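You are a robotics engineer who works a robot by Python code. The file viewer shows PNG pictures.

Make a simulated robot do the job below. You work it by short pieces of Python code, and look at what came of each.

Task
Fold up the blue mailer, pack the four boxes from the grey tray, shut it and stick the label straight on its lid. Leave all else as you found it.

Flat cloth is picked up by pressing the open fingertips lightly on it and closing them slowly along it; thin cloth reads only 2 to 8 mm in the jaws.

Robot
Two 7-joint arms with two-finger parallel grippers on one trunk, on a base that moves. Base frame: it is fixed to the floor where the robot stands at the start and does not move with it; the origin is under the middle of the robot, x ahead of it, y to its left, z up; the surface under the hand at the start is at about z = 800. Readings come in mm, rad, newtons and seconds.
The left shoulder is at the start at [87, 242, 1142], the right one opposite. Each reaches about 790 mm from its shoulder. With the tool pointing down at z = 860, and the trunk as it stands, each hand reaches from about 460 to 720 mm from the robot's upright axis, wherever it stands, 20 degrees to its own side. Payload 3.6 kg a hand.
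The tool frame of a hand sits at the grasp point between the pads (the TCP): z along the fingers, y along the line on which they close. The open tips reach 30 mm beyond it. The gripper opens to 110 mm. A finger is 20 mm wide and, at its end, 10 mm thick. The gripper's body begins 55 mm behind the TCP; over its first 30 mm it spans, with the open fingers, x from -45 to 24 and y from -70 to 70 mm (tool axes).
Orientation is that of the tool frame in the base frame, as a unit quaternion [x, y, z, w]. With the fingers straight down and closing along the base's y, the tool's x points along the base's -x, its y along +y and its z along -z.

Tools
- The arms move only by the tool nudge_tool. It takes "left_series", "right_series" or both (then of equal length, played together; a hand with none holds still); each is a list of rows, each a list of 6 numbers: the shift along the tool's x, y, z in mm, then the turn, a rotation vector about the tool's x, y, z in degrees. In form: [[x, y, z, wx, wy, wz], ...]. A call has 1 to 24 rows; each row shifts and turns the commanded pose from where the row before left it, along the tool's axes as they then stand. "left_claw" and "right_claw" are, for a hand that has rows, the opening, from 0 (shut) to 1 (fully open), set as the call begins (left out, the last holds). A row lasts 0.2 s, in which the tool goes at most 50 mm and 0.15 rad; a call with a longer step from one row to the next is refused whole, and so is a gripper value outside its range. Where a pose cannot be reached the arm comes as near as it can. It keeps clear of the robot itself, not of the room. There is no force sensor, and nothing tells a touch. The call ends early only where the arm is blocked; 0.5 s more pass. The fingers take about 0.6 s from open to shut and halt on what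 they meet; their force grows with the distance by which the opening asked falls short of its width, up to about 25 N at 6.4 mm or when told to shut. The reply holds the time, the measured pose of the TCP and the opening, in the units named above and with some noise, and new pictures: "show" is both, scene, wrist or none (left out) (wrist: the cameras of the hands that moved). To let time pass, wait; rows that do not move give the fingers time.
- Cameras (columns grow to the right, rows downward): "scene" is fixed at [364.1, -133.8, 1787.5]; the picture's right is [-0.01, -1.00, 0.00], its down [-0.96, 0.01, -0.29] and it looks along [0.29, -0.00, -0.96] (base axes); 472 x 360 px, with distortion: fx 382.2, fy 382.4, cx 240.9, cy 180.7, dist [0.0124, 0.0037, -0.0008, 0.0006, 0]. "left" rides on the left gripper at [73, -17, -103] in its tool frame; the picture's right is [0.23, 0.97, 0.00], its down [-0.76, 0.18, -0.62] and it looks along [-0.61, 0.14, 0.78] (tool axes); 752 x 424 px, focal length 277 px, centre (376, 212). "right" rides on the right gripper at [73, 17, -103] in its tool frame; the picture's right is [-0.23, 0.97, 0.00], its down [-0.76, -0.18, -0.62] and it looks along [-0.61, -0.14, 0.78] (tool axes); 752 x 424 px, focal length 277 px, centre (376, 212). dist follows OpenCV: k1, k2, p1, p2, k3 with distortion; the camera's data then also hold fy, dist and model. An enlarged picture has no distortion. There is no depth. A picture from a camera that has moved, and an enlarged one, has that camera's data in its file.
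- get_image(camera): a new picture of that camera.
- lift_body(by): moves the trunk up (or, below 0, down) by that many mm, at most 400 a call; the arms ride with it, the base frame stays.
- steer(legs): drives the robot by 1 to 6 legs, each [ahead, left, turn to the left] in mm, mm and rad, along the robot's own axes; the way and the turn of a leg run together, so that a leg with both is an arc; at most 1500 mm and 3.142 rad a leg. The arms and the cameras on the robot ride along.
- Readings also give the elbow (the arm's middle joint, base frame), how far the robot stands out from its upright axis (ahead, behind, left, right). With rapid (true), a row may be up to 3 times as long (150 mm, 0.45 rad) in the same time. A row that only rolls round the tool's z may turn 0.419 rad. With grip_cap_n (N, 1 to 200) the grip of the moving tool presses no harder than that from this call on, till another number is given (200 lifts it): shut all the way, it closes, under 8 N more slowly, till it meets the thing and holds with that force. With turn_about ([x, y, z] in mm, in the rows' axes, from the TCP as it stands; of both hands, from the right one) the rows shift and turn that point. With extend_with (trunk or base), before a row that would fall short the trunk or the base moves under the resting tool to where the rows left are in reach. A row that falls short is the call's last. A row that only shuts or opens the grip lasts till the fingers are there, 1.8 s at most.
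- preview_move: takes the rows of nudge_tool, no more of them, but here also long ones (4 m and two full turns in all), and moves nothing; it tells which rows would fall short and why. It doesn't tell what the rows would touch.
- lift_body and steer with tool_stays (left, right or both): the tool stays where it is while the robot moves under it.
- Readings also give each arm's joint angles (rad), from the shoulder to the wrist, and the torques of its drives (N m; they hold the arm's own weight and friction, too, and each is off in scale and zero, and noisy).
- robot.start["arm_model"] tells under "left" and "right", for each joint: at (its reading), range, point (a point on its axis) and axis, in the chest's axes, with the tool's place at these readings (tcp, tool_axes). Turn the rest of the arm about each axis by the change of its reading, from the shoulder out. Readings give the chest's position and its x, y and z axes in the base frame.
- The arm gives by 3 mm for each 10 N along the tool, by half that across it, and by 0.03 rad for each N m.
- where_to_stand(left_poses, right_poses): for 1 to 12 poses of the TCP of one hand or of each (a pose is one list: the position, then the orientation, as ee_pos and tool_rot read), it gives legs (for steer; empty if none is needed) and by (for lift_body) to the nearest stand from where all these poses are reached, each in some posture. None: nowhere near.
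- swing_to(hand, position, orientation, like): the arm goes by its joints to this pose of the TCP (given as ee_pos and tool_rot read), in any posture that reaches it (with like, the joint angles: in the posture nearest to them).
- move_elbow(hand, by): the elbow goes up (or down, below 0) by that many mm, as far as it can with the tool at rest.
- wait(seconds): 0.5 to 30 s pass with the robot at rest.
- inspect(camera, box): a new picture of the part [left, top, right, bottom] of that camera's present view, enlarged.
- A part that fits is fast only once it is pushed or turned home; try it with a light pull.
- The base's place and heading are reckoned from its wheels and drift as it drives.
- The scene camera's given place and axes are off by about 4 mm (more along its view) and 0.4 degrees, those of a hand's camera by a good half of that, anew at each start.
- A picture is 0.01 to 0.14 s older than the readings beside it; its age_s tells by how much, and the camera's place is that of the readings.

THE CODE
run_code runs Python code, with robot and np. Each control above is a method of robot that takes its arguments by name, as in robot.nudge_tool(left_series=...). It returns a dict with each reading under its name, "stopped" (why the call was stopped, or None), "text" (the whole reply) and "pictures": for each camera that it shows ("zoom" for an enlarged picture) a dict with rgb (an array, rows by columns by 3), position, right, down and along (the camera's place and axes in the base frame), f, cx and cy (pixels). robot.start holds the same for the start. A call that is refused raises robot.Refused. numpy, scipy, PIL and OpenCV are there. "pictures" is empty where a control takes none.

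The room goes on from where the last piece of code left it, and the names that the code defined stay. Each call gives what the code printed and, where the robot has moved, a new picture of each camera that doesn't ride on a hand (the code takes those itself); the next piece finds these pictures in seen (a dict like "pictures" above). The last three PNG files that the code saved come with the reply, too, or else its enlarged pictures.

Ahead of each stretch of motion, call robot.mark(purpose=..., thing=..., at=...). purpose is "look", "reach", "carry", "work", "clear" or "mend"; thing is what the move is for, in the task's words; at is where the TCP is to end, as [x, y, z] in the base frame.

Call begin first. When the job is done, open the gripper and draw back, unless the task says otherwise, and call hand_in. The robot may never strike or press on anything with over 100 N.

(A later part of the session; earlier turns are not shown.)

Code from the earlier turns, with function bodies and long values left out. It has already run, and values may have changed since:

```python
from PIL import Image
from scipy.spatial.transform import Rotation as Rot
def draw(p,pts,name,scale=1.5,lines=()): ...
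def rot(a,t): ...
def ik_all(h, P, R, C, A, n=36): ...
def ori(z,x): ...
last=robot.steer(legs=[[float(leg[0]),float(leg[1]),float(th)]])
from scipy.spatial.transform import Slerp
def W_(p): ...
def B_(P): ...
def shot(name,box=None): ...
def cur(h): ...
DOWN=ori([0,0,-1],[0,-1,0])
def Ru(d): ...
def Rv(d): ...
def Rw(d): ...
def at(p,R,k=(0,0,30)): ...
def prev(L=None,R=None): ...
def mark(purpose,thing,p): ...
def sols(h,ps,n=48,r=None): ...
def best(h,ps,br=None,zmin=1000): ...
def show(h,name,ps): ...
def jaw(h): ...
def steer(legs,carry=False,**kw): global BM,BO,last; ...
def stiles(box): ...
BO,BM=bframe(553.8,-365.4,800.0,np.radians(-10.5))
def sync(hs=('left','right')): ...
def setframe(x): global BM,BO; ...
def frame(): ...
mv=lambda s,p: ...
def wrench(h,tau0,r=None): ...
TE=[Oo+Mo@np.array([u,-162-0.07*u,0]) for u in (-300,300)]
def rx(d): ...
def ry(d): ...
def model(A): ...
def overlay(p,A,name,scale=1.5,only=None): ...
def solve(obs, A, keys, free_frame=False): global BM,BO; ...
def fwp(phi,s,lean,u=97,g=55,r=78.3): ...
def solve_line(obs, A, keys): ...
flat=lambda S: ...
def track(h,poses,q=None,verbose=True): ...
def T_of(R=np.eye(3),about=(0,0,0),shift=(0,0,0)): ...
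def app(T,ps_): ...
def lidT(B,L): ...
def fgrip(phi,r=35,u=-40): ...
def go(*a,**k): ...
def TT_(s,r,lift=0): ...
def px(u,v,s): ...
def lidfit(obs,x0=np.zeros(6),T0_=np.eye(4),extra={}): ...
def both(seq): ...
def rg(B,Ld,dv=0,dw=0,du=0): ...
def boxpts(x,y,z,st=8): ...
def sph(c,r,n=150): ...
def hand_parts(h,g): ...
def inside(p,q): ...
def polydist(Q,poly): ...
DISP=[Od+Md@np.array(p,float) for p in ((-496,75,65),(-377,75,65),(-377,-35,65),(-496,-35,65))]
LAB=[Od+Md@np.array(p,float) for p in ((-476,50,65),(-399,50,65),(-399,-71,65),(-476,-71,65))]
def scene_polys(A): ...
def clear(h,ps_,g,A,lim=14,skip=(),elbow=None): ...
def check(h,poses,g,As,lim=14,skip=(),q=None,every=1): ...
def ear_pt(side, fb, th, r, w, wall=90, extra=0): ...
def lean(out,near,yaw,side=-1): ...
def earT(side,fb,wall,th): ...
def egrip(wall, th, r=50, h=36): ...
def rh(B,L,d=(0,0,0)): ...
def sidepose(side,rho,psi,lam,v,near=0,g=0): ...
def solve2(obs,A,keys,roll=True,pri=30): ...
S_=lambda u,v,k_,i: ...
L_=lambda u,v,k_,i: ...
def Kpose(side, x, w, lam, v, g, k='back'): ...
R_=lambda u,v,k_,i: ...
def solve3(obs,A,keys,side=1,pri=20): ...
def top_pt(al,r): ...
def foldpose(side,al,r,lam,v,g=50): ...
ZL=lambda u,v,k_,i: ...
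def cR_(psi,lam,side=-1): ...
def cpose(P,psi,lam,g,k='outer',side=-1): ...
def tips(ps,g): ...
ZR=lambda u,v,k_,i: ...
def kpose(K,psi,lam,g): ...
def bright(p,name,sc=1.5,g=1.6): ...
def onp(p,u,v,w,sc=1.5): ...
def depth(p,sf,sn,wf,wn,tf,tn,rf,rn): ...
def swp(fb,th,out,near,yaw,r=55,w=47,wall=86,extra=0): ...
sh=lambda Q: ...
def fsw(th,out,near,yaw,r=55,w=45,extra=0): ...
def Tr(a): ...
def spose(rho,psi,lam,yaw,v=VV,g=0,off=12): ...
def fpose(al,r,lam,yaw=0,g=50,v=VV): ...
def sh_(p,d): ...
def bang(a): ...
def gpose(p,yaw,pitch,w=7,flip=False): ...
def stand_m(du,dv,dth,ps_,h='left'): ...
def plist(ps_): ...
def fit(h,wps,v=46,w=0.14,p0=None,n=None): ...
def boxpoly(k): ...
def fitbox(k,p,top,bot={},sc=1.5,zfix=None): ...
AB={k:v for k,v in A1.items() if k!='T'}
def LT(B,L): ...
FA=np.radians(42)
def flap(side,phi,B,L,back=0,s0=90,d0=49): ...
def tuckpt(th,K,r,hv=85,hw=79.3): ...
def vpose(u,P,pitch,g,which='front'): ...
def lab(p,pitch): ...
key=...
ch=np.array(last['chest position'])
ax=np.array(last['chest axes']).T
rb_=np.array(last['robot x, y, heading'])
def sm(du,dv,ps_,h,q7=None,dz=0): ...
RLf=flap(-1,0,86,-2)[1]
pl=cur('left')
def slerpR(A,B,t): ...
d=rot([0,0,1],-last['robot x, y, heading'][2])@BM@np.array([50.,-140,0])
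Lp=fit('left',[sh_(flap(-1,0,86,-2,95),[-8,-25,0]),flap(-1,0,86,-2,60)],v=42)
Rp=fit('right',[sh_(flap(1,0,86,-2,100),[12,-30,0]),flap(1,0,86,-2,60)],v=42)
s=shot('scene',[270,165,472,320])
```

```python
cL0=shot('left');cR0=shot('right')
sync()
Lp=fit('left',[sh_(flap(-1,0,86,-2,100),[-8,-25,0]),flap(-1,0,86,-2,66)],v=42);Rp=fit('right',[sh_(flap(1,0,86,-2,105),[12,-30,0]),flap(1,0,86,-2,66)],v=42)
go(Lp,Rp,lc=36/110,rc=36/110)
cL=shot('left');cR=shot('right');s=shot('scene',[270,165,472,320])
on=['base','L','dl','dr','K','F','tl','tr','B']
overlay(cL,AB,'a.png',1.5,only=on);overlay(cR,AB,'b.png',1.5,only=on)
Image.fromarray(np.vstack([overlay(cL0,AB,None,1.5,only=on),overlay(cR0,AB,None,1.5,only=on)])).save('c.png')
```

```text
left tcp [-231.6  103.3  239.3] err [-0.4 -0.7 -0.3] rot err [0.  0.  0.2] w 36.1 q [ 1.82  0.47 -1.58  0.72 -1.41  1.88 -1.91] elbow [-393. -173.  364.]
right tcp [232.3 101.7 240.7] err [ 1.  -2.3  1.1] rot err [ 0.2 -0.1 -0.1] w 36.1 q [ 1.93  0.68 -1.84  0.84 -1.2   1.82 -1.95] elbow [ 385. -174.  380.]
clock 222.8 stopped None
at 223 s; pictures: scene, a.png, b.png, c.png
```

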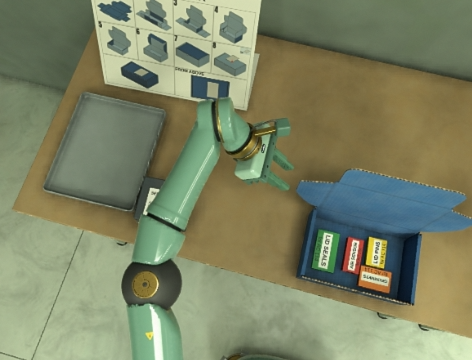

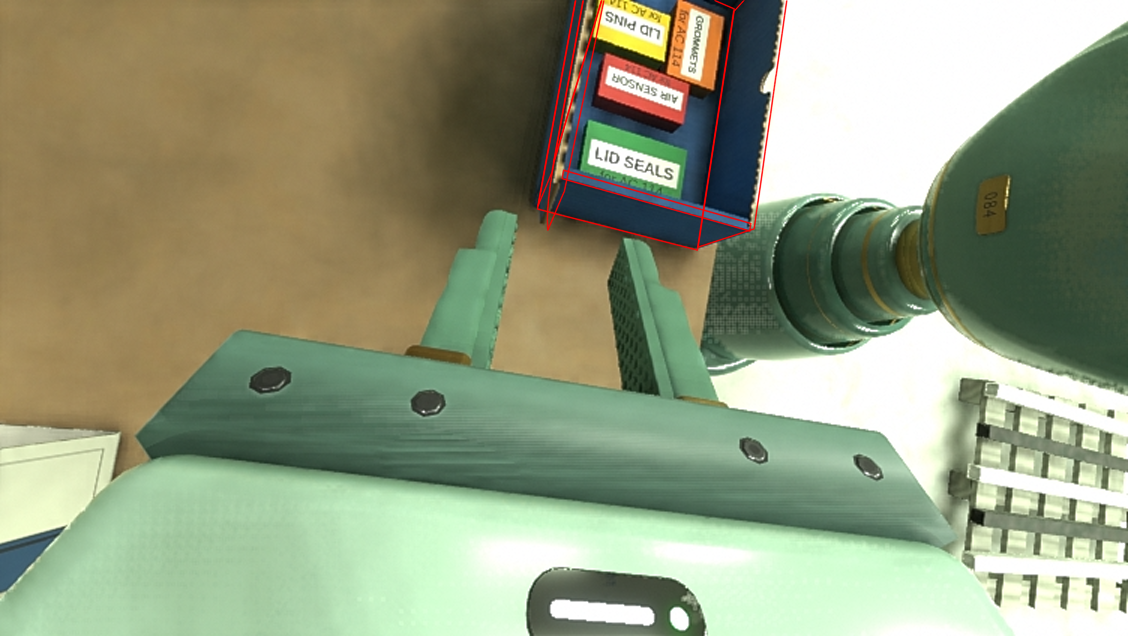

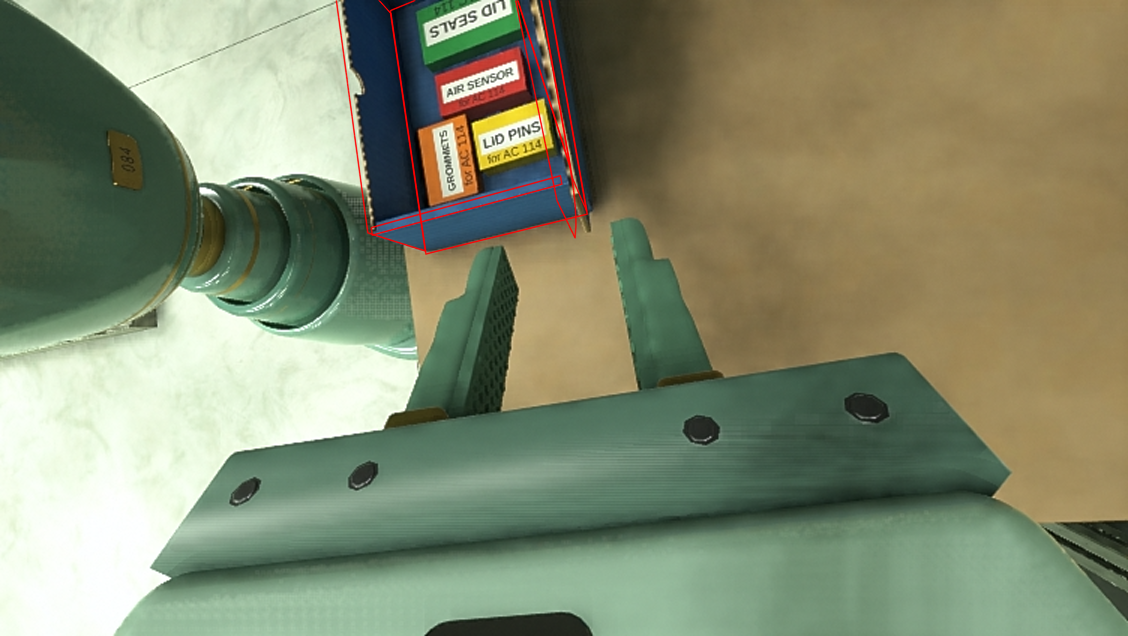

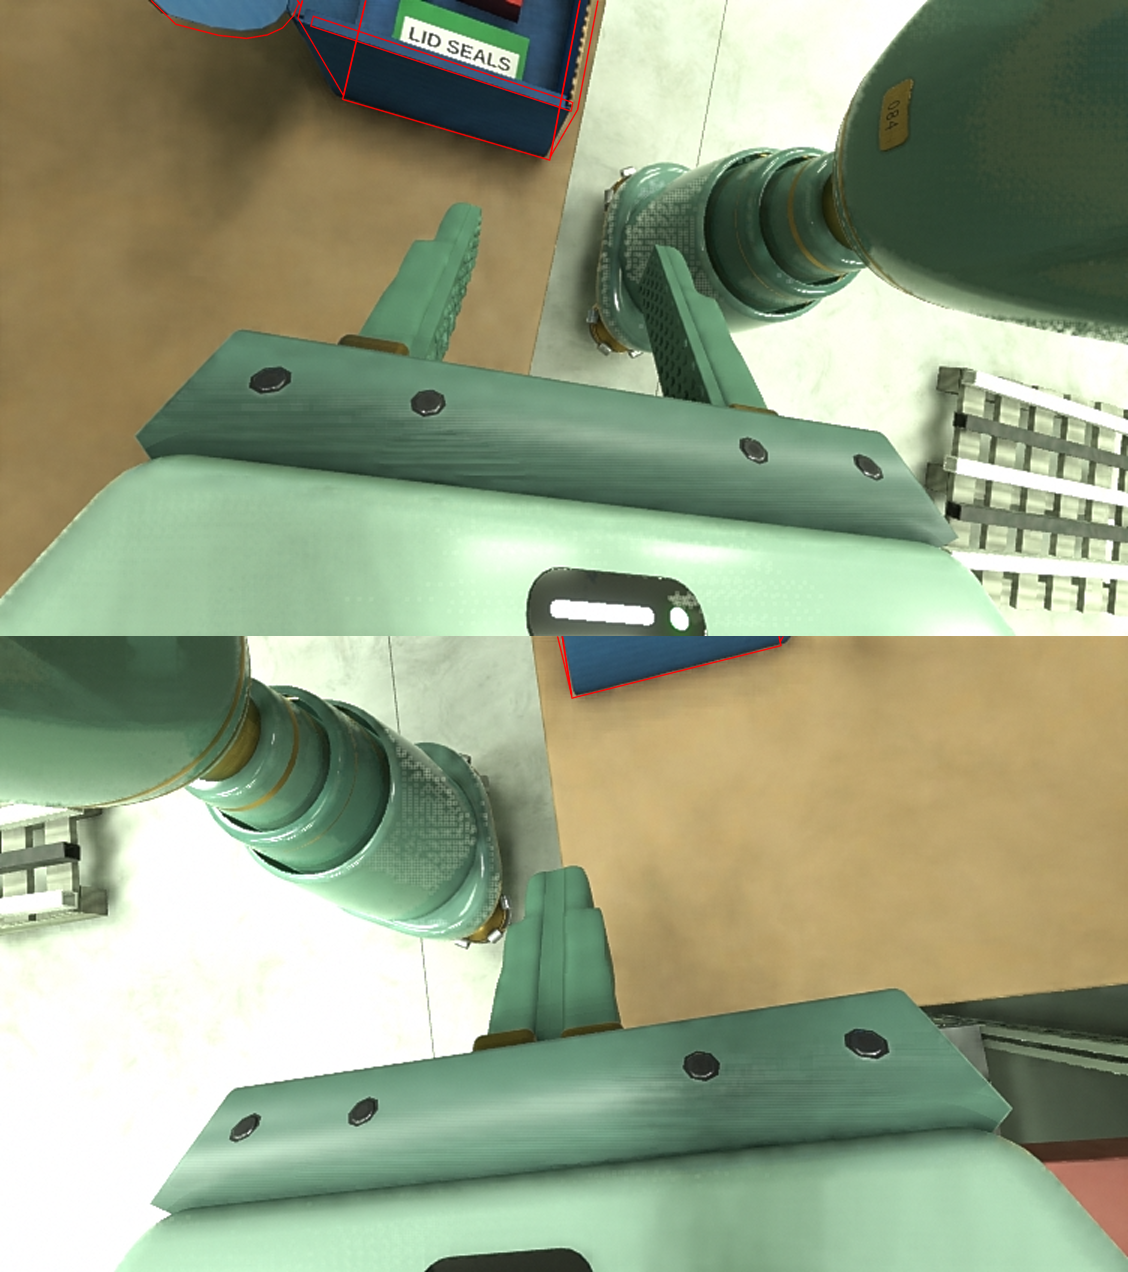

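```python
zL=shot('left',[330,20,520,175]);zR=shot('right',[230,20,420,175])
on=['dl','dr','tl','tr','Sl','Sr','F']
overlay(zL,AB,'a.png',2,only=on);overlay(zR,AB,'b.png',2,only=on)
```

```text
at 223 s; pictures: a.png, b.png
```

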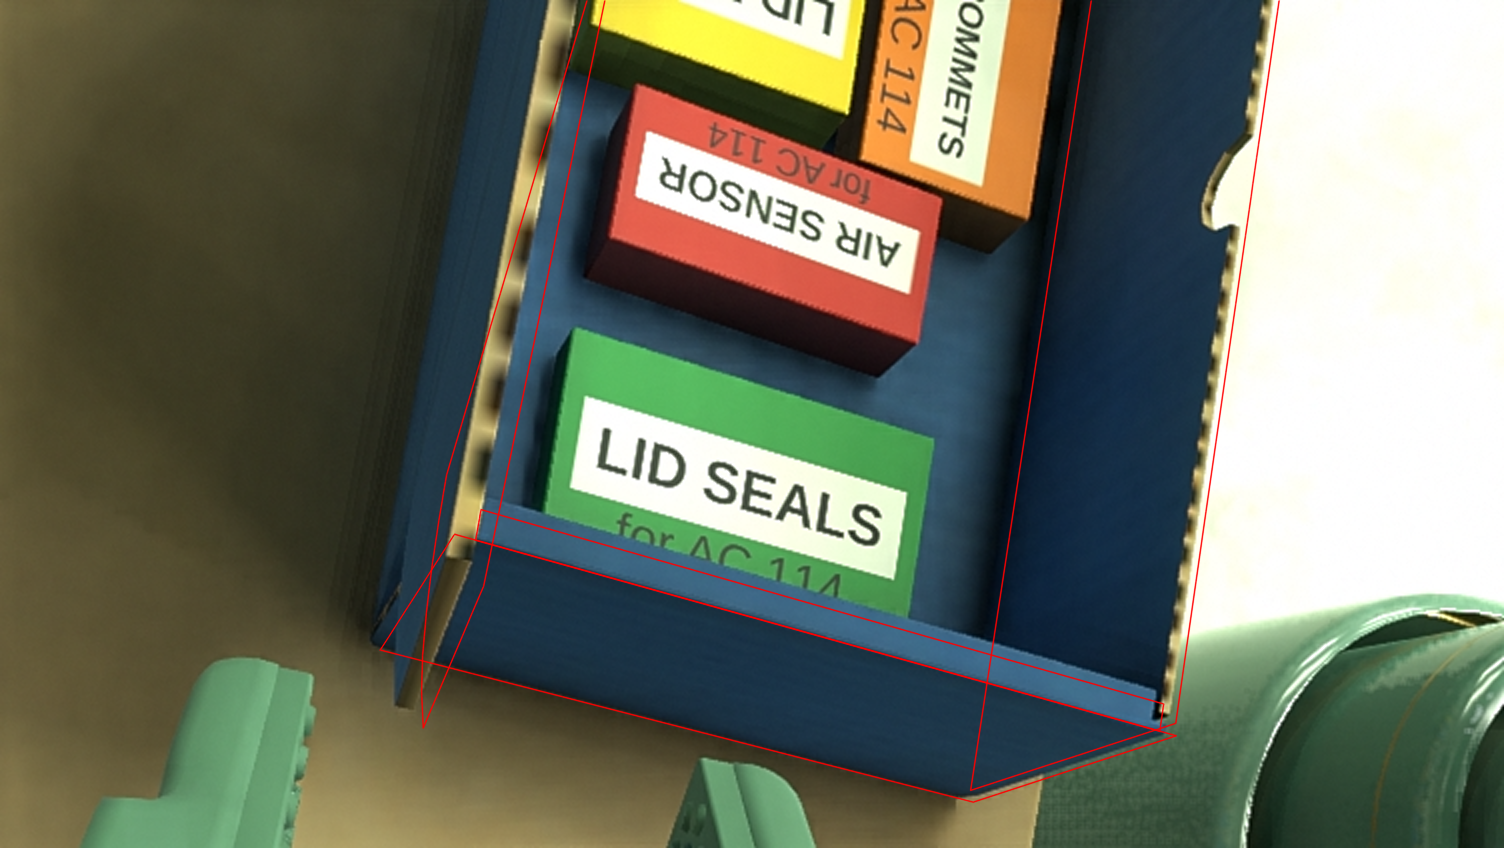

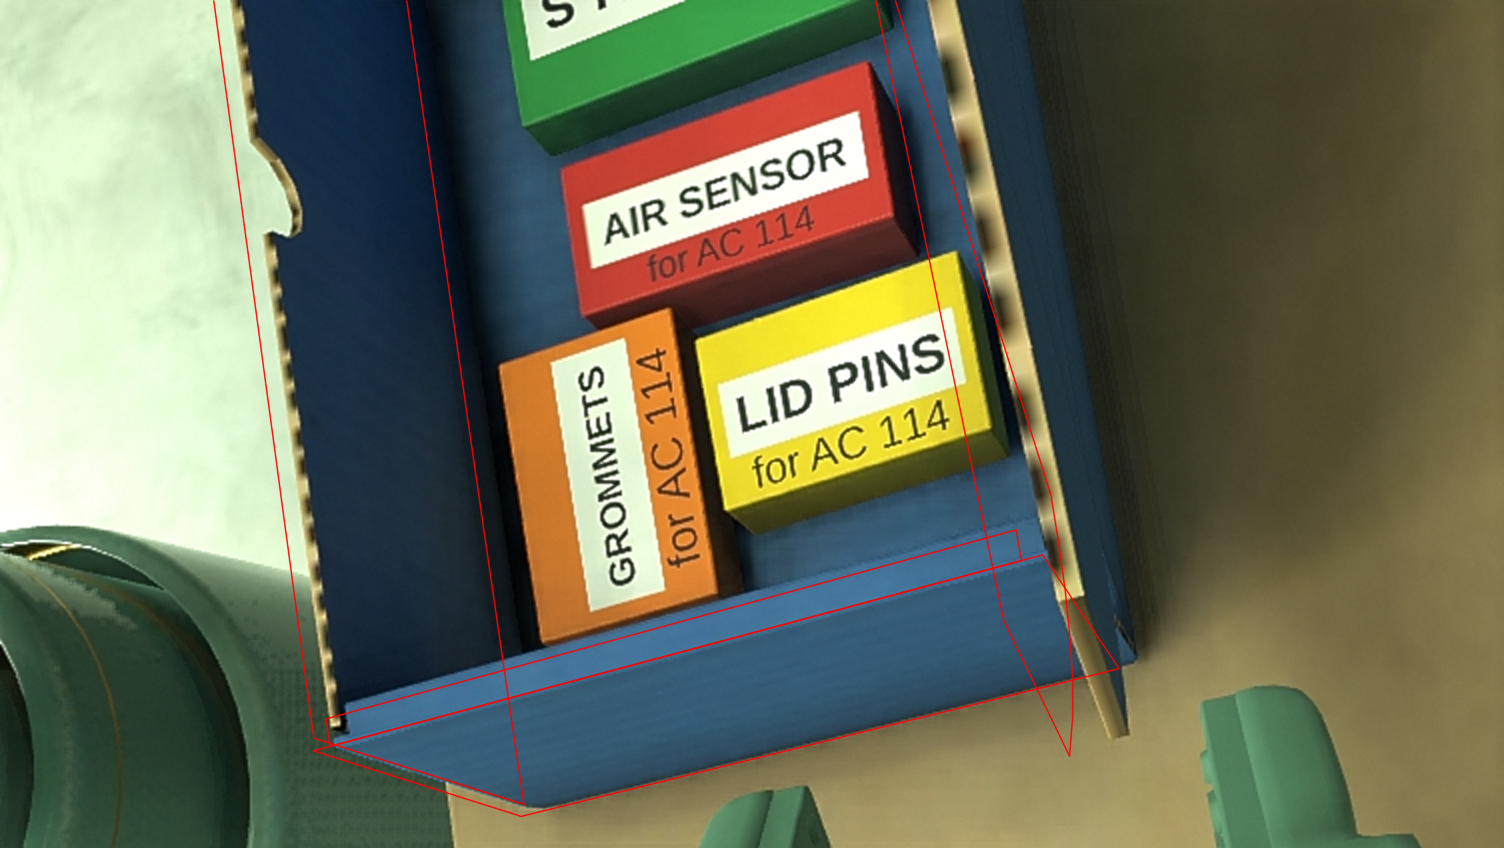

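```python
M=model(AB)
for nm,p,O in (('left',zL,[('dl',7,460,559),('dl',6,405,707),('F',4,1162,715),('tl',1,1155,692),('Sl',0,965,796),('Sl',3,374,642)]),('right',zR,[('dr',7,1071,598),('dr',6,1119,736),('F',1,337,728),('tr',1,345,704),('Sr',0,535,805),('Sr',3,1136,660)])):
    print(nm,'cam',B_(p['position']).round())
    for k_,i,u,v in O:
        X=M[k_][i];print('  ',k_,i,X.round(1),(onp(p,u,v,X[2],2)-X).round(1))
print(AB)
for h,s_ in (('left',-1),('right',1)):
    p=flap(s_,0,86,-2);print(p[0]+30*p[1][:,2], app(LT(86,-2),(np.array([s_*186.7,289,1.5]),np.eye(3)))[0])
```

```text
left cam [-248.  131.  364.]
   dl 7 [-186.7  100.6  208.4] [2.2 3.  0. ]
   dl 6 [-186.7   94.3  149.7] [2.3 3.1 0. ]
   F 4 [-125.5  -83.3   80.3] [0.9 3.6 0. ]
   tl 1 [-122.3  -79.    81. ] [2.  2.5 0. ]
   Sl 0 [-128.5  -83.     2. ] [1.  2.6 0. ]
   Sl 3 [-128.5   83.     2. ] [1.5 1.7 0. ]
right cam [244. 133. 361.]
   dr 7 [186.7 100.6 208.4] [-0.4  7.5  0. ]
   dr 6 [186.7  94.3 149.7] [-1.1  7.6  0. ]
   F 1 [125.5 -83.3  80.3] [-0.7  6.2  0. ]
   tr 1 [122.3 -79.   81. ] [-2.   5.3  0. ]
   Sr 0 [128.5 -83.    2. ] [-1.9  4.7  0. ]
   Sr 3 [128.5  83.    2. ] [-0.9  4.5  0. ]
{'F': np.float64(88.84975257078287), 'fer': 90, 'fel': 90, 'bel': 90, 'B': np.float64(86.24116700382636), 'L': np.float64(-2.3585182988812474), 'Sl': 90, 'tl': 90, 'Il': 90, 'ber': 90, 'Sr': 90, 'tr': 90, 'Ir': 90}
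[-167.       96.5346  168.6175] [-186.7     100.6635  207.9011]
[167.      96.5346 168.6175] [186.7    100.6635 207.9011]
at 223 s; pictures: none, as the robot has not moved
```

```python
import inspect as _i
print(AB, frame())
```

```text
{'F': np.float64(88.84975257078287), 'fer': 90, 'fel': 90, 'bel': 90, 'B': np.float64(86.24116700382636), 'L': np.float64(-2.3585182988812474), 'Sl': 90, 'tl': 90, 'Il': 90, 'ber': 90, 'Sr': 90, 'tr': 90, 'Ir': 90} [ 459.9104 -410.8396   -0.2417]
at 223 s; pictures: none, as the robot has not moved
```

```python
print(DOWN); print(cur('left'),cur('right'))
pl=shot('left');pr=shot('right');ps=shot('scene',[270,165,472,320])
overlay(pl,AB,'a.png',1.5);overlay(pr,AB,'b.png',1.5);overlay(ps,AB,'c.png',2.4)
```

```text
[[ 0. -1.  0.]
 [-1. -0.  0.]
 [ 0. -0. -1.]]
(array([-231.2365,  103.9919,  239.5685]), array([[ 0.7431,  0.    ,  0.6691],
       [ 0.0699, -0.9945, -0.0777],
       [ 0.6655,  0.1045, -0.7391]])) (array([231.2365, 103.9919, 239.5685]), array([[-0.7431, -0.    , -0.6691],
       [ 0.0699,  0.9945, -0.0777],
       [ 0.6655, -0.1045, -0.7391]]))
at 223 s; pictures: a.png, b.png, c.png
```

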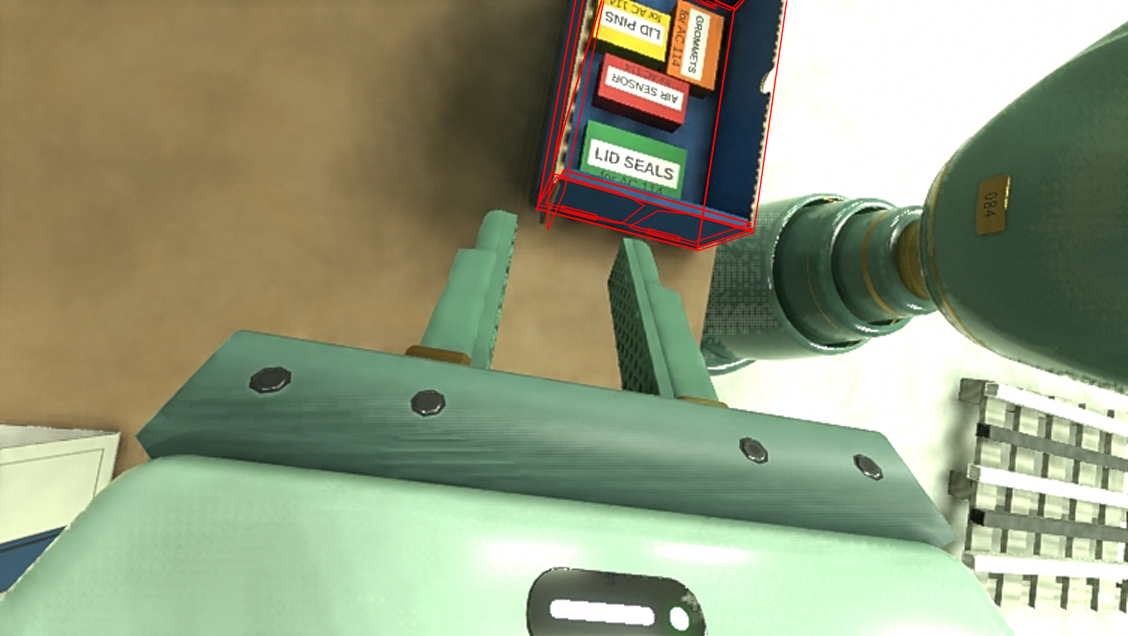

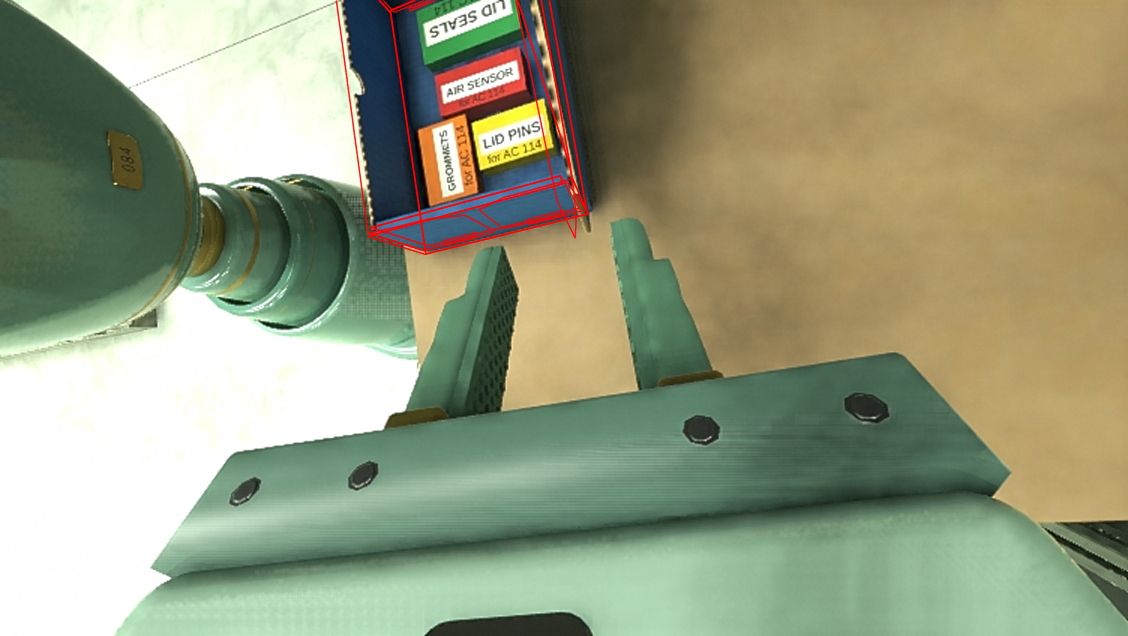

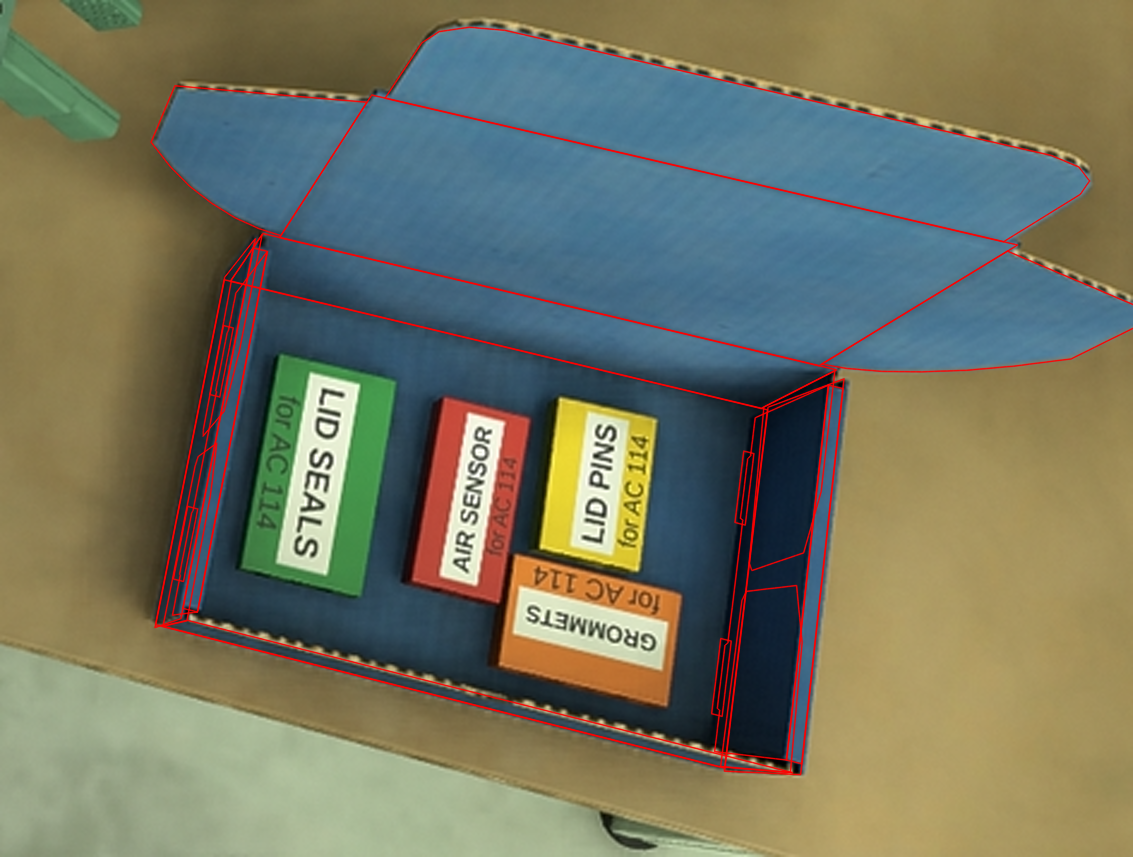

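```python
print(np.degrees(FA))
F_scene=frame().copy()
o=W_([0.5,4.3,0]); setframe([o[0],o[1],F_scene[2]+np.radians(0.6)])
F_hand=frame().copy(); print(F_hand)
def AA(phi,B,L,K=0): 
    A=dict(AB);A.update(B=B,L=L,dl=phi,dr=phi,K=K);return A
for h,s in (('left',-1),('right',1)):
    P=[flap(s,0,86,-2)]+[flap(s,f,86,-2) for f in (30,60,95)]+[flap(s,95,87,20),flap(s,95,88,44),flap(s,95,88,44,45)]
    As=[AA(0,86,-2)]+[AA(f,86,-2) for f in (30,60,95)]+[AA(95,87,20),AA(95,88,44),AA(95,88,44)]
    print(h);check(h,P,[3]*6+[20],As,14,('d'+h[0],))
```

```text
42.0
[ 463.9657 -412.3543   -0.2312]
left
0 [-167.   97.  169.] q [ 1.7  0.4 -1.5  0.8 -1.4  1.7 -1.8] m 0.79 
1 [-160.   72.  171.] q [ 1.6  0.7 -1.3  1.5 -1.7  1.2 -0.7] m 0.98 
2 [-142.   54.  173.] q [ 1.6  0.7 -1.4  1.9 -2.4  1.4  0.3] m 0.5 
3 [-114.   48.  174.] q [ 2.   0.4 -1.8  1.8 -2.6  1.6  1.1] m 0.3 
4 [-114.   13.  151.] q [ 2.3  0.1 -2.4  2.2 -2.9  1.5  2.1] m -0.03 
5 [-114.  -12.  113.] q [ 1.4  0.4 -2.   2.1  1.9  2.3  1.1] m 0.41 
6 [-111.  -57.  118.] q [ 1.3  0.4 -1.9  2.2  1.6  2.5  0.8] m 0.3 
right
0 [167.  97. 169.] q [ 1.8  0.6 -1.8  0.9 -1.2  1.7 -1.8] m 0.81 
1 [160.  72. 171.] q [ 1.9  0.9 -1.7  1.6 -1.4  1.1 -0.8] m 0.83 
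2 [142.  54. 173.] q [ 1.9  0.9 -1.7  1.9 -2.1  1.1  0.3] m 0.57 
3 [114.  48. 174.] q [ 2.   0.6 -1.8  2.  -2.6  1.6  1.1] m 0.31 
4 [114.  13. 151.] q [ 2.3  0.3 -2.5  2.3 -3.1  1.5  2. ] m -0.2 
5 [114. -12. 113.] q [ 1.5  0.6 -2.2  2.2  1.9  2.4  1.2] m 0.29 
6 [111. -57. 118.] q [ 1.3  0.6 -2.   2.3  1.6  2.5  0.9] m 0.17
at 223 s; pictures: none, as the robot has not moved
```

```python
print(np.round(last['left_joint angles'],2),np.round(last['right_joint angles'],2))
print([j['range'] for j in robot.start['arm_model']['left']['joints']] if 'joints' in robot.start['arm_model']['left'] else robot.start['arm_model']['left'])
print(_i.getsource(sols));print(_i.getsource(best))
def seq(s): return [flap(s,0,86,-2)]+[flap(s,f,86,-2) for f in np.linspace(12,95,8)]+[flap(s,95,86+2*t,-2+46*t) for t in np.linspace(1/8,1,8)]+[flap(s,95,88,44,45)]
prev(seq(-1),seq(1))
for h,s in (('left',-1),('right',1)):
    for i,p in enumerate(seq(s)): show(h,h+str(i),p)
```

```text
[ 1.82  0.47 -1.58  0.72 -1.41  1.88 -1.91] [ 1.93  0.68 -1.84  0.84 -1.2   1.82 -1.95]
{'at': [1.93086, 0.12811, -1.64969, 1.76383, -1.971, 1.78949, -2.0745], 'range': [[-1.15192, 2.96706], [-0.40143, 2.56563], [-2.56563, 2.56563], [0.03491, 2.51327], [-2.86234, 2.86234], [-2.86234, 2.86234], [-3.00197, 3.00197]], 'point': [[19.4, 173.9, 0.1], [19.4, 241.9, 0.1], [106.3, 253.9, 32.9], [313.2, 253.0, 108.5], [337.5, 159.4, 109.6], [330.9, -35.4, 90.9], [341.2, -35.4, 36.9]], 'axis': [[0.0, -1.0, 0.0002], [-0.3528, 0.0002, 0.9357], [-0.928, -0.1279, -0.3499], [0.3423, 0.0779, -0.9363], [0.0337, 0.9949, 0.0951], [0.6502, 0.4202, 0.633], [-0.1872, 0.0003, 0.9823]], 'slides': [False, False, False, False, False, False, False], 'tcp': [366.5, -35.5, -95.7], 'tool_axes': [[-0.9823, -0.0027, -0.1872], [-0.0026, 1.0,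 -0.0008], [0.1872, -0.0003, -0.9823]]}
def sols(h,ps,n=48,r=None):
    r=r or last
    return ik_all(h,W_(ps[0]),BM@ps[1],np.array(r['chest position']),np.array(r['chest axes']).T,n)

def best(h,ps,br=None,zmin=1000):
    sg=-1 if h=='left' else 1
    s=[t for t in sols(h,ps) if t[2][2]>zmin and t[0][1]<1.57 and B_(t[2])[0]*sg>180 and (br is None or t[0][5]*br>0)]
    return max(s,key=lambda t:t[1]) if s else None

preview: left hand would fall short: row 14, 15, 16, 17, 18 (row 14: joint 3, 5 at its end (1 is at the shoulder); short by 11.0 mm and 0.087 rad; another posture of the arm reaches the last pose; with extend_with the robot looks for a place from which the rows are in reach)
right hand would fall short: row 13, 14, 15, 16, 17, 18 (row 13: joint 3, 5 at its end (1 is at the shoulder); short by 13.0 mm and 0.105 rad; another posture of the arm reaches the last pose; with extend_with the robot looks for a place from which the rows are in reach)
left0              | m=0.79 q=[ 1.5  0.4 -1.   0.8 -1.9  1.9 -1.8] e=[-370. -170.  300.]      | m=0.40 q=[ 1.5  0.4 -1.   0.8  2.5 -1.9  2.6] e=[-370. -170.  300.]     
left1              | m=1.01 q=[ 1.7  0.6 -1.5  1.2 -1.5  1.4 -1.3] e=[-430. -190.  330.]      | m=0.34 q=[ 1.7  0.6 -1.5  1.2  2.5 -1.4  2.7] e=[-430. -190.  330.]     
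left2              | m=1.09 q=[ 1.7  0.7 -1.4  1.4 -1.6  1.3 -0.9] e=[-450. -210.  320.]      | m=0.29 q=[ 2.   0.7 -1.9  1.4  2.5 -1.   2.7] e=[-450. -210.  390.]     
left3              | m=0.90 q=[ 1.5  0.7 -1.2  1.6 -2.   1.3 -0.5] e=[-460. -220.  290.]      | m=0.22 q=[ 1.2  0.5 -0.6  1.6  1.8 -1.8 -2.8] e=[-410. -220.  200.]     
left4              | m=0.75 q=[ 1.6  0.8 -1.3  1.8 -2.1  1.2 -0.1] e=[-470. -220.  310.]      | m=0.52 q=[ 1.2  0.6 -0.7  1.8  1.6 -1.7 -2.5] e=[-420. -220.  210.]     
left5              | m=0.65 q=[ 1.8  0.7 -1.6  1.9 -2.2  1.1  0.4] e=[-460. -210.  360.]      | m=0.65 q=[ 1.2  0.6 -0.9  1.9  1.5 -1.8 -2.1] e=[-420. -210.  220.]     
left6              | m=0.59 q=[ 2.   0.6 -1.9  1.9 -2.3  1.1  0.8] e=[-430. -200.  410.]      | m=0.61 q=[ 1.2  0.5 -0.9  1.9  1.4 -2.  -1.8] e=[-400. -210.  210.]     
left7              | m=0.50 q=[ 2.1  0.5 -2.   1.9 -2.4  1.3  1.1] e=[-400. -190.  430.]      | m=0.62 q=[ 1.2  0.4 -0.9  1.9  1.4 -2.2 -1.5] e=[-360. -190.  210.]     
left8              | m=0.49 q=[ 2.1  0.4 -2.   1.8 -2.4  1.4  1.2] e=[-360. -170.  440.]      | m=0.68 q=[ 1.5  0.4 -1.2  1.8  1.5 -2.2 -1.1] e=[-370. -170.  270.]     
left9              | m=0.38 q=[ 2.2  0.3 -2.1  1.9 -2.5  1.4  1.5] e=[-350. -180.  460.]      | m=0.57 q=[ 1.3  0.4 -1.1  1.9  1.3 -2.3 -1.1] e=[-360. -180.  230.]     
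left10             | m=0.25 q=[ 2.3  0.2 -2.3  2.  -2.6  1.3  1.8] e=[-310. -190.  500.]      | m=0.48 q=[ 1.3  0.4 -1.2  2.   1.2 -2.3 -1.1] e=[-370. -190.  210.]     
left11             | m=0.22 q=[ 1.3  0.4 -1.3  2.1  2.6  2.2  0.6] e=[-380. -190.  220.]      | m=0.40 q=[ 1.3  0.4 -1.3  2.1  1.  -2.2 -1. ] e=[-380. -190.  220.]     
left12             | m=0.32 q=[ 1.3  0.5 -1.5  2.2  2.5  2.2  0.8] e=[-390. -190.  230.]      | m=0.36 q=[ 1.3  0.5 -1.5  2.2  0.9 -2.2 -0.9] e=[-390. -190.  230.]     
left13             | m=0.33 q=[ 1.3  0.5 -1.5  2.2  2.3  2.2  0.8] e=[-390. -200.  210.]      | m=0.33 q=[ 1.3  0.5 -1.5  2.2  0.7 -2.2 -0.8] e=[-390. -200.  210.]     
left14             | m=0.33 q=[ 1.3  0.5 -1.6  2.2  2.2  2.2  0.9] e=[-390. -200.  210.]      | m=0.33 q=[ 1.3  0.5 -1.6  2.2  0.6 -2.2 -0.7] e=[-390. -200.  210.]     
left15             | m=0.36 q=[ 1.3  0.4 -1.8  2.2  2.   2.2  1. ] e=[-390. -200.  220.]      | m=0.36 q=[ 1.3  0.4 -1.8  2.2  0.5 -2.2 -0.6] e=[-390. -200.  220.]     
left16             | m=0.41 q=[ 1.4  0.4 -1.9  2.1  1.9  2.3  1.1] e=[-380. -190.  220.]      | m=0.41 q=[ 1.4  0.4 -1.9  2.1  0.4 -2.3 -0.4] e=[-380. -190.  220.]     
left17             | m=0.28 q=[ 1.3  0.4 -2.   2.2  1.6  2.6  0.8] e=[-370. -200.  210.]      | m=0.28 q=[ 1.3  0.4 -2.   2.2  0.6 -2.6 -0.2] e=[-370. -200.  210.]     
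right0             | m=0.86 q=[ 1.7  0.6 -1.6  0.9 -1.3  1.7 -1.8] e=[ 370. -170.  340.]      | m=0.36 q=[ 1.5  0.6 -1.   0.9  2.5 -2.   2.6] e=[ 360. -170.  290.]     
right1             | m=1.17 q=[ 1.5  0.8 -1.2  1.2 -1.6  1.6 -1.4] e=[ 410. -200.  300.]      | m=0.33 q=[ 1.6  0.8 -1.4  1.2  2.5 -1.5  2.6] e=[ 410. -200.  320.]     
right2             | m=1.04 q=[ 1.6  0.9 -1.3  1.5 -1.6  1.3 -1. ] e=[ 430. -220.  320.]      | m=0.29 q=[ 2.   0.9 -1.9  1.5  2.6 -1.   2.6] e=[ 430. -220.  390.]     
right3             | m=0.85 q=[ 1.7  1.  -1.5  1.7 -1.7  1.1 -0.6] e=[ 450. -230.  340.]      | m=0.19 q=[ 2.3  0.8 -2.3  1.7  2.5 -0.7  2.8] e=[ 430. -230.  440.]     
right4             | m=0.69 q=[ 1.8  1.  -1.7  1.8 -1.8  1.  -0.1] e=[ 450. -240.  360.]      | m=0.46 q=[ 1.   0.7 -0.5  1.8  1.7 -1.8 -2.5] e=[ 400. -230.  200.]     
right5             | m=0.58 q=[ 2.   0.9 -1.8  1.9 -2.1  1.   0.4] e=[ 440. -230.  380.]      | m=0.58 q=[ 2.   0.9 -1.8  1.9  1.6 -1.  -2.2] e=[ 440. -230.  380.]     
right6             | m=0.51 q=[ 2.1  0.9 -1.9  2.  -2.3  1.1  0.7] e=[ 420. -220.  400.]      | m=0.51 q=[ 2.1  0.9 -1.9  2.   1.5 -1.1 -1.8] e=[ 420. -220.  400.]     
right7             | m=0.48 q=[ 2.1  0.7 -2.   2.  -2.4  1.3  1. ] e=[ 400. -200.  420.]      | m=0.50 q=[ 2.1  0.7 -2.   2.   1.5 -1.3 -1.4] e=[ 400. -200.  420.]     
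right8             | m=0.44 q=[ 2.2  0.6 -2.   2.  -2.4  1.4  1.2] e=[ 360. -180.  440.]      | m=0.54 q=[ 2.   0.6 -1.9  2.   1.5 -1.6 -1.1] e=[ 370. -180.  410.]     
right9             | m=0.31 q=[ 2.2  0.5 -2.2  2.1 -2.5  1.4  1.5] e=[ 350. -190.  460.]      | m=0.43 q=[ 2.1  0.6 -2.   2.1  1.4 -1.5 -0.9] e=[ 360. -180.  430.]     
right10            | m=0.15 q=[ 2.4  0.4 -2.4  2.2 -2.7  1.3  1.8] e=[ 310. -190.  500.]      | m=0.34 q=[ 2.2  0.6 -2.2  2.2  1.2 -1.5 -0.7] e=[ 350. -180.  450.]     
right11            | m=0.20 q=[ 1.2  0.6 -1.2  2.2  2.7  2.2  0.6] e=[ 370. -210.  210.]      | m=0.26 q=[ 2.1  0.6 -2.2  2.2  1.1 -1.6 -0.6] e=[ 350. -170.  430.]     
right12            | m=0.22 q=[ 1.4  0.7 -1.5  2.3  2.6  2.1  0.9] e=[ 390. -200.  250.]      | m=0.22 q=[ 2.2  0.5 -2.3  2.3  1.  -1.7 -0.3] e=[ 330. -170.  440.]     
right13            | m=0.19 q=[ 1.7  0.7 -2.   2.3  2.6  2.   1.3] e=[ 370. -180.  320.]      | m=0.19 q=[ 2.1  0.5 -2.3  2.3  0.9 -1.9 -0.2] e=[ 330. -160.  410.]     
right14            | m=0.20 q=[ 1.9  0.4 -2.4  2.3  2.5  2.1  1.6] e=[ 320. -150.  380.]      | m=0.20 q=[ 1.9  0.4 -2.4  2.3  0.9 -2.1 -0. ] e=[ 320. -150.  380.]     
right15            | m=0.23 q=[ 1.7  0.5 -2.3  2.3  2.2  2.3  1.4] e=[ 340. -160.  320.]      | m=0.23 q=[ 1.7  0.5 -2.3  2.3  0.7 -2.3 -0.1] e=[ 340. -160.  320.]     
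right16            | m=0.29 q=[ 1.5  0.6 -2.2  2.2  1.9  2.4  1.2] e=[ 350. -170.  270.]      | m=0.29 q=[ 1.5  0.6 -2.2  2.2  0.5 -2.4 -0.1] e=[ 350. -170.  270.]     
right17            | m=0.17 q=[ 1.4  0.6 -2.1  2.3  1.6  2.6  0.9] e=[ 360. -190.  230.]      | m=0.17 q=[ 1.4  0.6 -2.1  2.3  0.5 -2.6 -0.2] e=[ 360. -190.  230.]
at 223 s; pictures: scene
```

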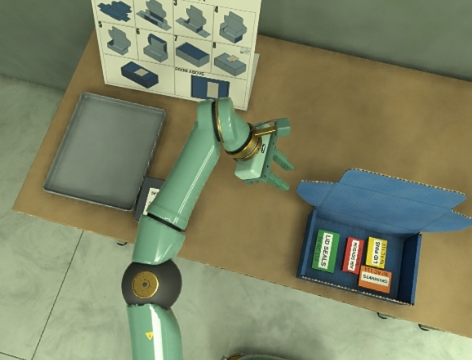

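```python
print(last['trunk travel left (down, up)'],last['stands out'])
def solsd(h,ps,d=(0,0,0),n=60):
    return ik_all(h,W_(ps[0]),BM@ps[1],np.array(last['chest position'])+BM@np.array(d,float),np.array(last['chest axes']).T,n)
def dp(h,P,d=(0,0,0),br=None,step=0.55,verbose=False,zmin=930):
    sg=-1 if h=='left' else 1;prevS=None
    for i,p in enumerate(P):
        S=[t for t in solsd(h,p,d) if t[1]>0 and t[2][2]>zmin and t[0][1]<1.57 and B_(t[2])[0]*sg>150]
        if i==0:
            S=[t for t in S if br is None or t[0][5]*br>0];val=[(t[1],[t]) for t in S]
        else:
            Q0=np.array([t[0] for t in prevS]);v0=np.array([v[0] for v in val]);nv=[];S2=[]
            for t in S:
                ok=np.abs(Q0-t[0]).max(1)<step
                if ok.any():
                    j=np.argmax(np.where(ok,v0-0.02*np.abs(Q0-t[0]).max(1),-9));nv.append((min(v0[j],t[1]),val[j][1]+[t]));S2.append(t)
            S=S2;val=nv
        if not S: return ('fail',i)
        prevS=S
    b=max(val,key=lambda v:v[0])
    if verbose:
        for t in b[1]: print('  ',t[0].round(2),round(t[1],2),B_(t[2]).round(-1))
    return round(b[0],2)
def flp(p): return (p[0],p[1]@np.diag([-1,-1,1.]))
import time;t0=time.time()
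for h,s in (('left',-1),('right',1)):
    print(h,'flipped',dp(h,[flp(p) for p in seq(s)],br=-1),dp(h,[flp(p) for p in seq(s)],br=1),'branch-',dp(h,seq(s),br=-1),time.time()-t0)
for d in [(0,0,0),(0,0,-100),(0,0,-200),(0,0,100),(0,-80,-100),(0,-80,-200)]:
    print(d,dp('left',seq(-1),d,br=1),dp('left',seq(-1),d,br=-1),time.time()-t0)
```

```text
[-261.0, 502.0] [717.0, 310.0, 414.0, 484.0]
left flipped 0.3 ('fail', 10) branch- ('fail', 4) 2.4066662788391113
right flipped 0.17 ('fail', 6) branch- ('fail', 4) 4.7593994140625
(0, 0, 0) 0.12 ('fail', 4) 6.822220325469971
(0, 0, -100) ('fail', 15) ('fail', 4) 8.75275206565857
(0, 0, -200) ('fail', 0) ('fail', 0) 8.768919944763184
(0, 0, 100) 0.18 ('fail', 4) 10.829407215118408
(0, -80, -100) ('fail', 0) ('fail', 0) 10.84251093864441
(0, -80, -200) ('fail', 0) ('fail', 0) 10.855313062667847
at 223 s; pictures: none, as the robot has not moved
```

```python
print(dp('left',seq(-1),br=1,verbose=True))
print(dp('left',[flp(p) for p in seq(-1)],br=-1,verbose=True))
print(dp('right',seq(1),br=1,verbose=True))
```

```text
[ 1.34  0.02  0.08  0.82  2.74  2.7  -2.44] 0.12 [-290. -160.  250.]
   [ 1.18  0.    0.09  1.17  2.69  2.74 -2.2 ] 0.13 [-280. -180.  200.]
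   [ 1.07 -0.03  0.09  1.42  2.64  2.71 -1.96] 0.15 [-270. -200.  170.]
   [ 0.98 -0.01 -0.    1.62  2.73  2.58 -1.6 ] 0.14 [-270. -210.  150.]
   [ 0.92  0.   -0.1   1.76  2.71  2.49 -1.29] 0.15 [-270. -230.  130.]
   [ 0.91  0.09 -0.27  1.86  2.74  2.39 -0.89] 0.12 [-290. -230.  130.]
   [ 0.95  0.15 -0.45  1.91  2.69  2.37 -0.57] 0.18 [-310. -220.  140.]
   [ 1.09  0.24 -0.71  1.9   2.72  2.37 -0.17] 0.15 [-330. -200.  170.]
   [ 1.21  0.23 -0.89  1.83  2.62  2.48  0.05] 0.24 [-330. -190.  200.]
   [ 1.21  0.3  -1.    1.95  2.66  2.38  0.23] 0.21 [-350. -190.  200.]
   [ 1.22  0.36 -1.11  2.04  2.64  2.29  0.4 ] 0.23 [-360. -200.  200.]
   [ 1.14  0.38 -1.14  2.11  2.49  2.25  0.43] 0.37 [-370. -210.  180.]
   [ 1.05  0.39 -1.17  2.16  2.34  2.19  0.47] 0.36 [-370. -230.  160.]
   [ 0.96  0.4  -1.2   2.18  2.2   2.1   0.53] 0.33 [-370. -240.  140.]
   [ 0.97  0.44 -1.32  2.18  2.09  2.05  0.68] 0.33 [-380. -250.  140.]
   [ 0.98  0.47 -1.45  2.15  1.96  2.02  0.81] 0.36 [-390. -250.  140.]
   [ 1.    0.47 -1.57  2.1   1.82  2.02  0.93] 0.41 [-390. -250.  150.]
   [ 0.94  0.47 -1.61  2.22  1.64  2.19  0.77] 0.3 [-390. -260.  130.]
0.12
   [ 1.41  0.29 -0.61  0.82  2.22 -2.17 -0.39] 0.64 [-350. -170.  270.]
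   [ 1.24  0.33 -0.46  1.17  2.05 -2.13 -0.09] 0.73 [-360. -190.  220.]
   [ 1.17  0.41 -0.51  1.42  1.93 -1.97  0.12] 0.81 [-390. -210.  200.]
   [ 1.18  0.53 -0.67  1.62  1.8  -1.75  0.35] 0.9 [-420. -220.  210.]
   [ 1.33  0.67 -0.98  1.76  1.67 -1.51  0.64] 0.75 [-450. -220.  250.]
   [ 1.58  0.71 -1.34  1.86  1.55 -1.37  1.01] 0.65 [-460. -210.  310.]
   [ 1.46  0.6  -1.18  1.91  1.46 -1.69  1.37] 0.61 [-430. -200.  280.]
   [ 1.44  0.49 -1.17  1.9   1.44 -1.95  1.71] 0.62 [-400. -180.  270.]
   [ 1.43  0.36 -1.16  1.83  1.49 -2.23  2.03] 0.64 [-360. -170.  260.]
   [ 1.37  0.38 -1.18  1.95  1.35 -2.23  2.08] 0.57 [-370. -180.  240.]
   [ 1.06  0.27 -0.94  2.04  1.07 -2.37  1.93] 0.48 [-340. -210.  160.]
   [ 1.05  0.34 -1.05  2.11  0.91 -2.27  1.97] 0.4 [-350. -220.  160.]
   [ 1.05  0.39 -1.17  2.16  0.74 -2.19  2.02] 0.36 [-370. -230.  160.]
   [ 1.06  0.43 -1.29  2.18  0.57 -2.13  2.08] 0.33 [-380. -230.  160.]
   [ 1.07  0.46 -1.42  2.18  0.4  -2.09  2.17] 0.33 [-390. -230.  160.]
   [ 1.08  0.47 -1.55  2.15  0.25 -2.08  2.27] 0.36 [-390. -230.  160.]
   [ 1.1   0.47 -1.67  2.1   0.12 -2.1   2.39] 0.41 [-390. -230.  160.]
   [ 0.94  0.47 -1.61  2.22  0.03 -2.19  2.31] 0.3 [-390. -260.  130.]
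0.3
('fail', 11)
at 223 s; pictures: none, as the robot has not moved
```

```python
def flap2(side,phi,B,L,fa,s0,d0,back=0):
    fa=np.radians(fa);e=np.array([side*np.sin(fa),np.cos(fa),0]);x=np.array([-side*np.cos(fa),np.sin(fa),0])
    p=at(np.array([side*(118+d0),159.5+s0,1.5])+back*e,ori(-e,x))
    return app(LT(B,L)@T_of(Rv(-side*phi),(side*118,0,1.5)),p)
def bestneg(h,p,d=(0,0,0)):
    sg=-1 if h=='left' else 1
    S=[t for t in solsd(h,p,d,120) if t[0][5]>0 and t[0][4]<0 and t[2][2]>930 and t[0][1]<1.57]
    return max(S,key=lambda t:t[1]) if S else None
for d in [(0,0,0),(0,0,-60),(0,0,60),(0,-60,0),(60,0,0),(-60,0,0)]:
  for fa,s0,d0 in [(42,90,49),(30,92,54),(15,110,45)]:
    txt=''
    for h,s in (('left',-1),('right',1)):
        for th in (62,56,48):
            t=bestneg(h,flap2(s,92,88,92-th,fa,s0,d0),d);txt+=' %5.2f'%(t[1] if t else -9)
        txt+=' |'
    print(d,fa,txt)
```

```text
(0, 0, 0) 42  -9.00 -9.00 -9.00 | -9.00 -9.00 -9.00 |
(0, 0, 0) 30  -0.05 -0.26 -9.00 | -9.00 -9.00 -9.00 |
(0, 0, 0) 15   0.30  0.15 -0.07 |  0.22  0.02 -9.00 |
(0, 0, -60) 42  -0.15 -9.00 -9.00 | -9.00 -9.00 -9.00 |
(0, 0, -60) 30   0.10 -0.04 -9.00 | -0.07 -9.00 -9.00 |
(0, 0, -60) 15   0.37  0.28  0.10 |  0.23  0.14 -0.08 |
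(0, 0, 60) 42  -9.00 -9.00 -9.00 | -9.00 -9.00 -9.00 |
(0, 0, 60) 30  -0.24 -9.00 -9.00 | -9.00 -9.00 -9.00 |
(0, 0, 60) 15   0.16  0.01 -0.26 |  0.04 -0.19 -9.00 |
(0, -60, 0) 42  -9.00 -9.00 -9.00 | -9.00 -9.00 -9.00 |
(0, -60, 0) 30  -0.01 -0.21 -9.00 | -0.20 -9.00 -9.00 |
(0, -60, 0) 15   0.37  0.20 -0.03 |  0.29  0.09 -0.21 |
(60, 0, 0) 42  -9.00 -9.00 -9.00 | -9.00 -9.00 -9.00 |
(60, 0, 0) 30  -0.27 -9.00 -9.00 | -0.06 -0.25 -9.00 |
(60, 0, 0) 15   0.23  0.02 -9.00 |  0.29  0.14 -0.05 |
(-60, 0, 0) 42  -0.07 -0.28 -9.00 | -9.00 -9.00 -9.00 |
(-60, 0, 0) 30   0.10  0.03 -0.23 | -9.00 -9.00 -9.00 |
(-60, 0, 0) 15   0.38  0.25  0.12 |  0.15 -0.10 -9.00 |
at 223 s; pictures: none, as the robot has not moved
```

```python
print('LAB',np.array([B_(p) for p in LAB]).round(1));print('DISP',np.array([B_(p) for p in DISP]).round(1))
print('base',B_([*last['robot x, y, heading'][:2],800]),last['robot x, y, heading'], 'TE',[B_(p).round() for p in TE])
ps=shot('scene');draw(ps,[],'a.png',2.4)
p2=shot('scene',[70,0,280,130]);draw(p2,[],'b.png',2.4)
for yaw in (0,-30,-60):
  for cs in (1,-1):
    R=Rw(yaw)@ori([0,np.cos(.26),-np.sin(.26)],[cs,0,0])
    show('left',f'pick y{yaw} c{cs}',at([-495,-110,66],R));show('left',f'place y{yaw} c{cs}',at([0,-45,105],R))
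```

```text
LAB [[-537.2   44.1   65. ]
 [-460.4   48.8   65. ]
 [-452.9  -71.9   65. ]
 [-529.7  -76.7   65. ]]
DISP [[-558.7   67.8   65. ]
 [-440.    75.2   65. ]
 [-433.2  -34.6   65. ]
 [-551.9  -42.    65. ]]
base [ -21.0241 -536.6669    0.    ] [-53.6, -268.9, -0.202] TE [array([-355., -106.,    0.]), array([ 247., -112.,    0.])]
pick y0 c1         | m=0.36 q=[-0.8  1.   0.4  2.1  2.2  0.2  0.2] e=[-530. -590.  230.]      | m=0.27 q=[-0.9  1.1  0.4  2.1 -1.  -0.4 -2.5] e=[-540. -580.  250.]     
place y0 c1        | m=0.39 q=[ 1.4  0.1 -1.9  2.   2.   2.5 -0.7] e=[-270. -170.  220.]      | m=0.39 q=[ 1.4  0.1 -1.9  2.   0.8 -2.5 -1.9] e=[-270. -170.  220.]     
pick y0 c-1        | m=0.27 q=[-0.9  1.1  0.4  2.1  2.   0.4 -2.7] e=[-540. -580.  250.]      | m=0.39 q=[-0.7  0.9  0.4  2.1 -0.3 -0.2 -0.2] e=[-510. -600.  200.]     
place y0 c-1       | m=0.39 q=[ 1.4  0.1 -1.9  2.   2.   2.5  2.5] e=[-270. -170.  220.]      | m=0.39 q=[ 1.4  0.1 -1.9  2.   0.8 -2.5  1.2] e=[-270. -170.  220.]     
pick y-30 c1       | m=0.39 q=[-0.7  1.1  0.5  1.7 -0.4  0.7  2.6] e=[-550. -550.  250.]      | m=0.17 q=[-0.6  0.9  0.5  1.7  2.7 -0.8  0.2] e=[-530. -560.  200.]     
place y-30 c1      | m=0.35 q=[ 1.3  0.5 -1.8  2.2  2.4  1.4 -0.4] e=[-390. -200.  210.]      | m=0.35 q=[ 1.4  0.4 -1.9  2.2  0.1 -1.5 -2.6] e=[-380. -190.  240.]     
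pick y-30 c-1      | m=0.60 q=[-0.6  0.9  0.5  1.7 -0.9  0.8 -0.2] e=[-530. -560.  200.]      | m=0.14 q=[ 1.9  0.5  2.4  1.7 -0.2 -2.5  2.8] e=[-450. -200.  350.]     
place y-30 c-1     | m=0.24 q=[ 1.3  0.5 -1.8  2.2  2.4  1.4  2.8] e=[-390. -200.  210.]      | m=0.35 q=[ 1.3  0.5 -1.8  2.2  0.1 -1.4  0.4] e=[-390. -200.  210.]     
pick y-60 c1       | m=0.92 q=[ 0.8  1.5 -1.3  1.2 -0.4  1.5  2.1] e=[-580. -420.  300.]      | m=0.36 q=[ 1.4  1.4 -2.   1.2 -2.5 -1.5 -0.3] e=[-580. -410.  310.]     
place y-60 c1      | m=0.48 q=[ 1.6  0.6 -2.   2.   2.3  0.5  0.3] e=[-440. -200.  290.]      | m=0.42 q=[ 1.7  0.6 -2.2  2.  -0.6 -0.6 -2.4] e=[-430. -190.  310.]     
pick y-60 c-1      | m=1.19 q=[ 0.   1.3 -0.2  1.2 -0.8  1.5 -0.8] e=[-570. -450.  250.]      | m=0.13 q=[ 1.4  1.4 -2.   1.2 -2.5 -1.5  2.9] e=[-580. -410.  310.]     
place y-60 c-1     | m=0.32 q=[ 1.7  0.6 -2.2  2.   2.2  0.6 -2.7] e=[-430. -190.  310.]      | m=0.48 q=[ 1.2  0.7 -1.5  2.   0.1 -0.4 -0.4] e=[-450. -250.  210.]
at 223 s; pictures: a.png, b.png
```

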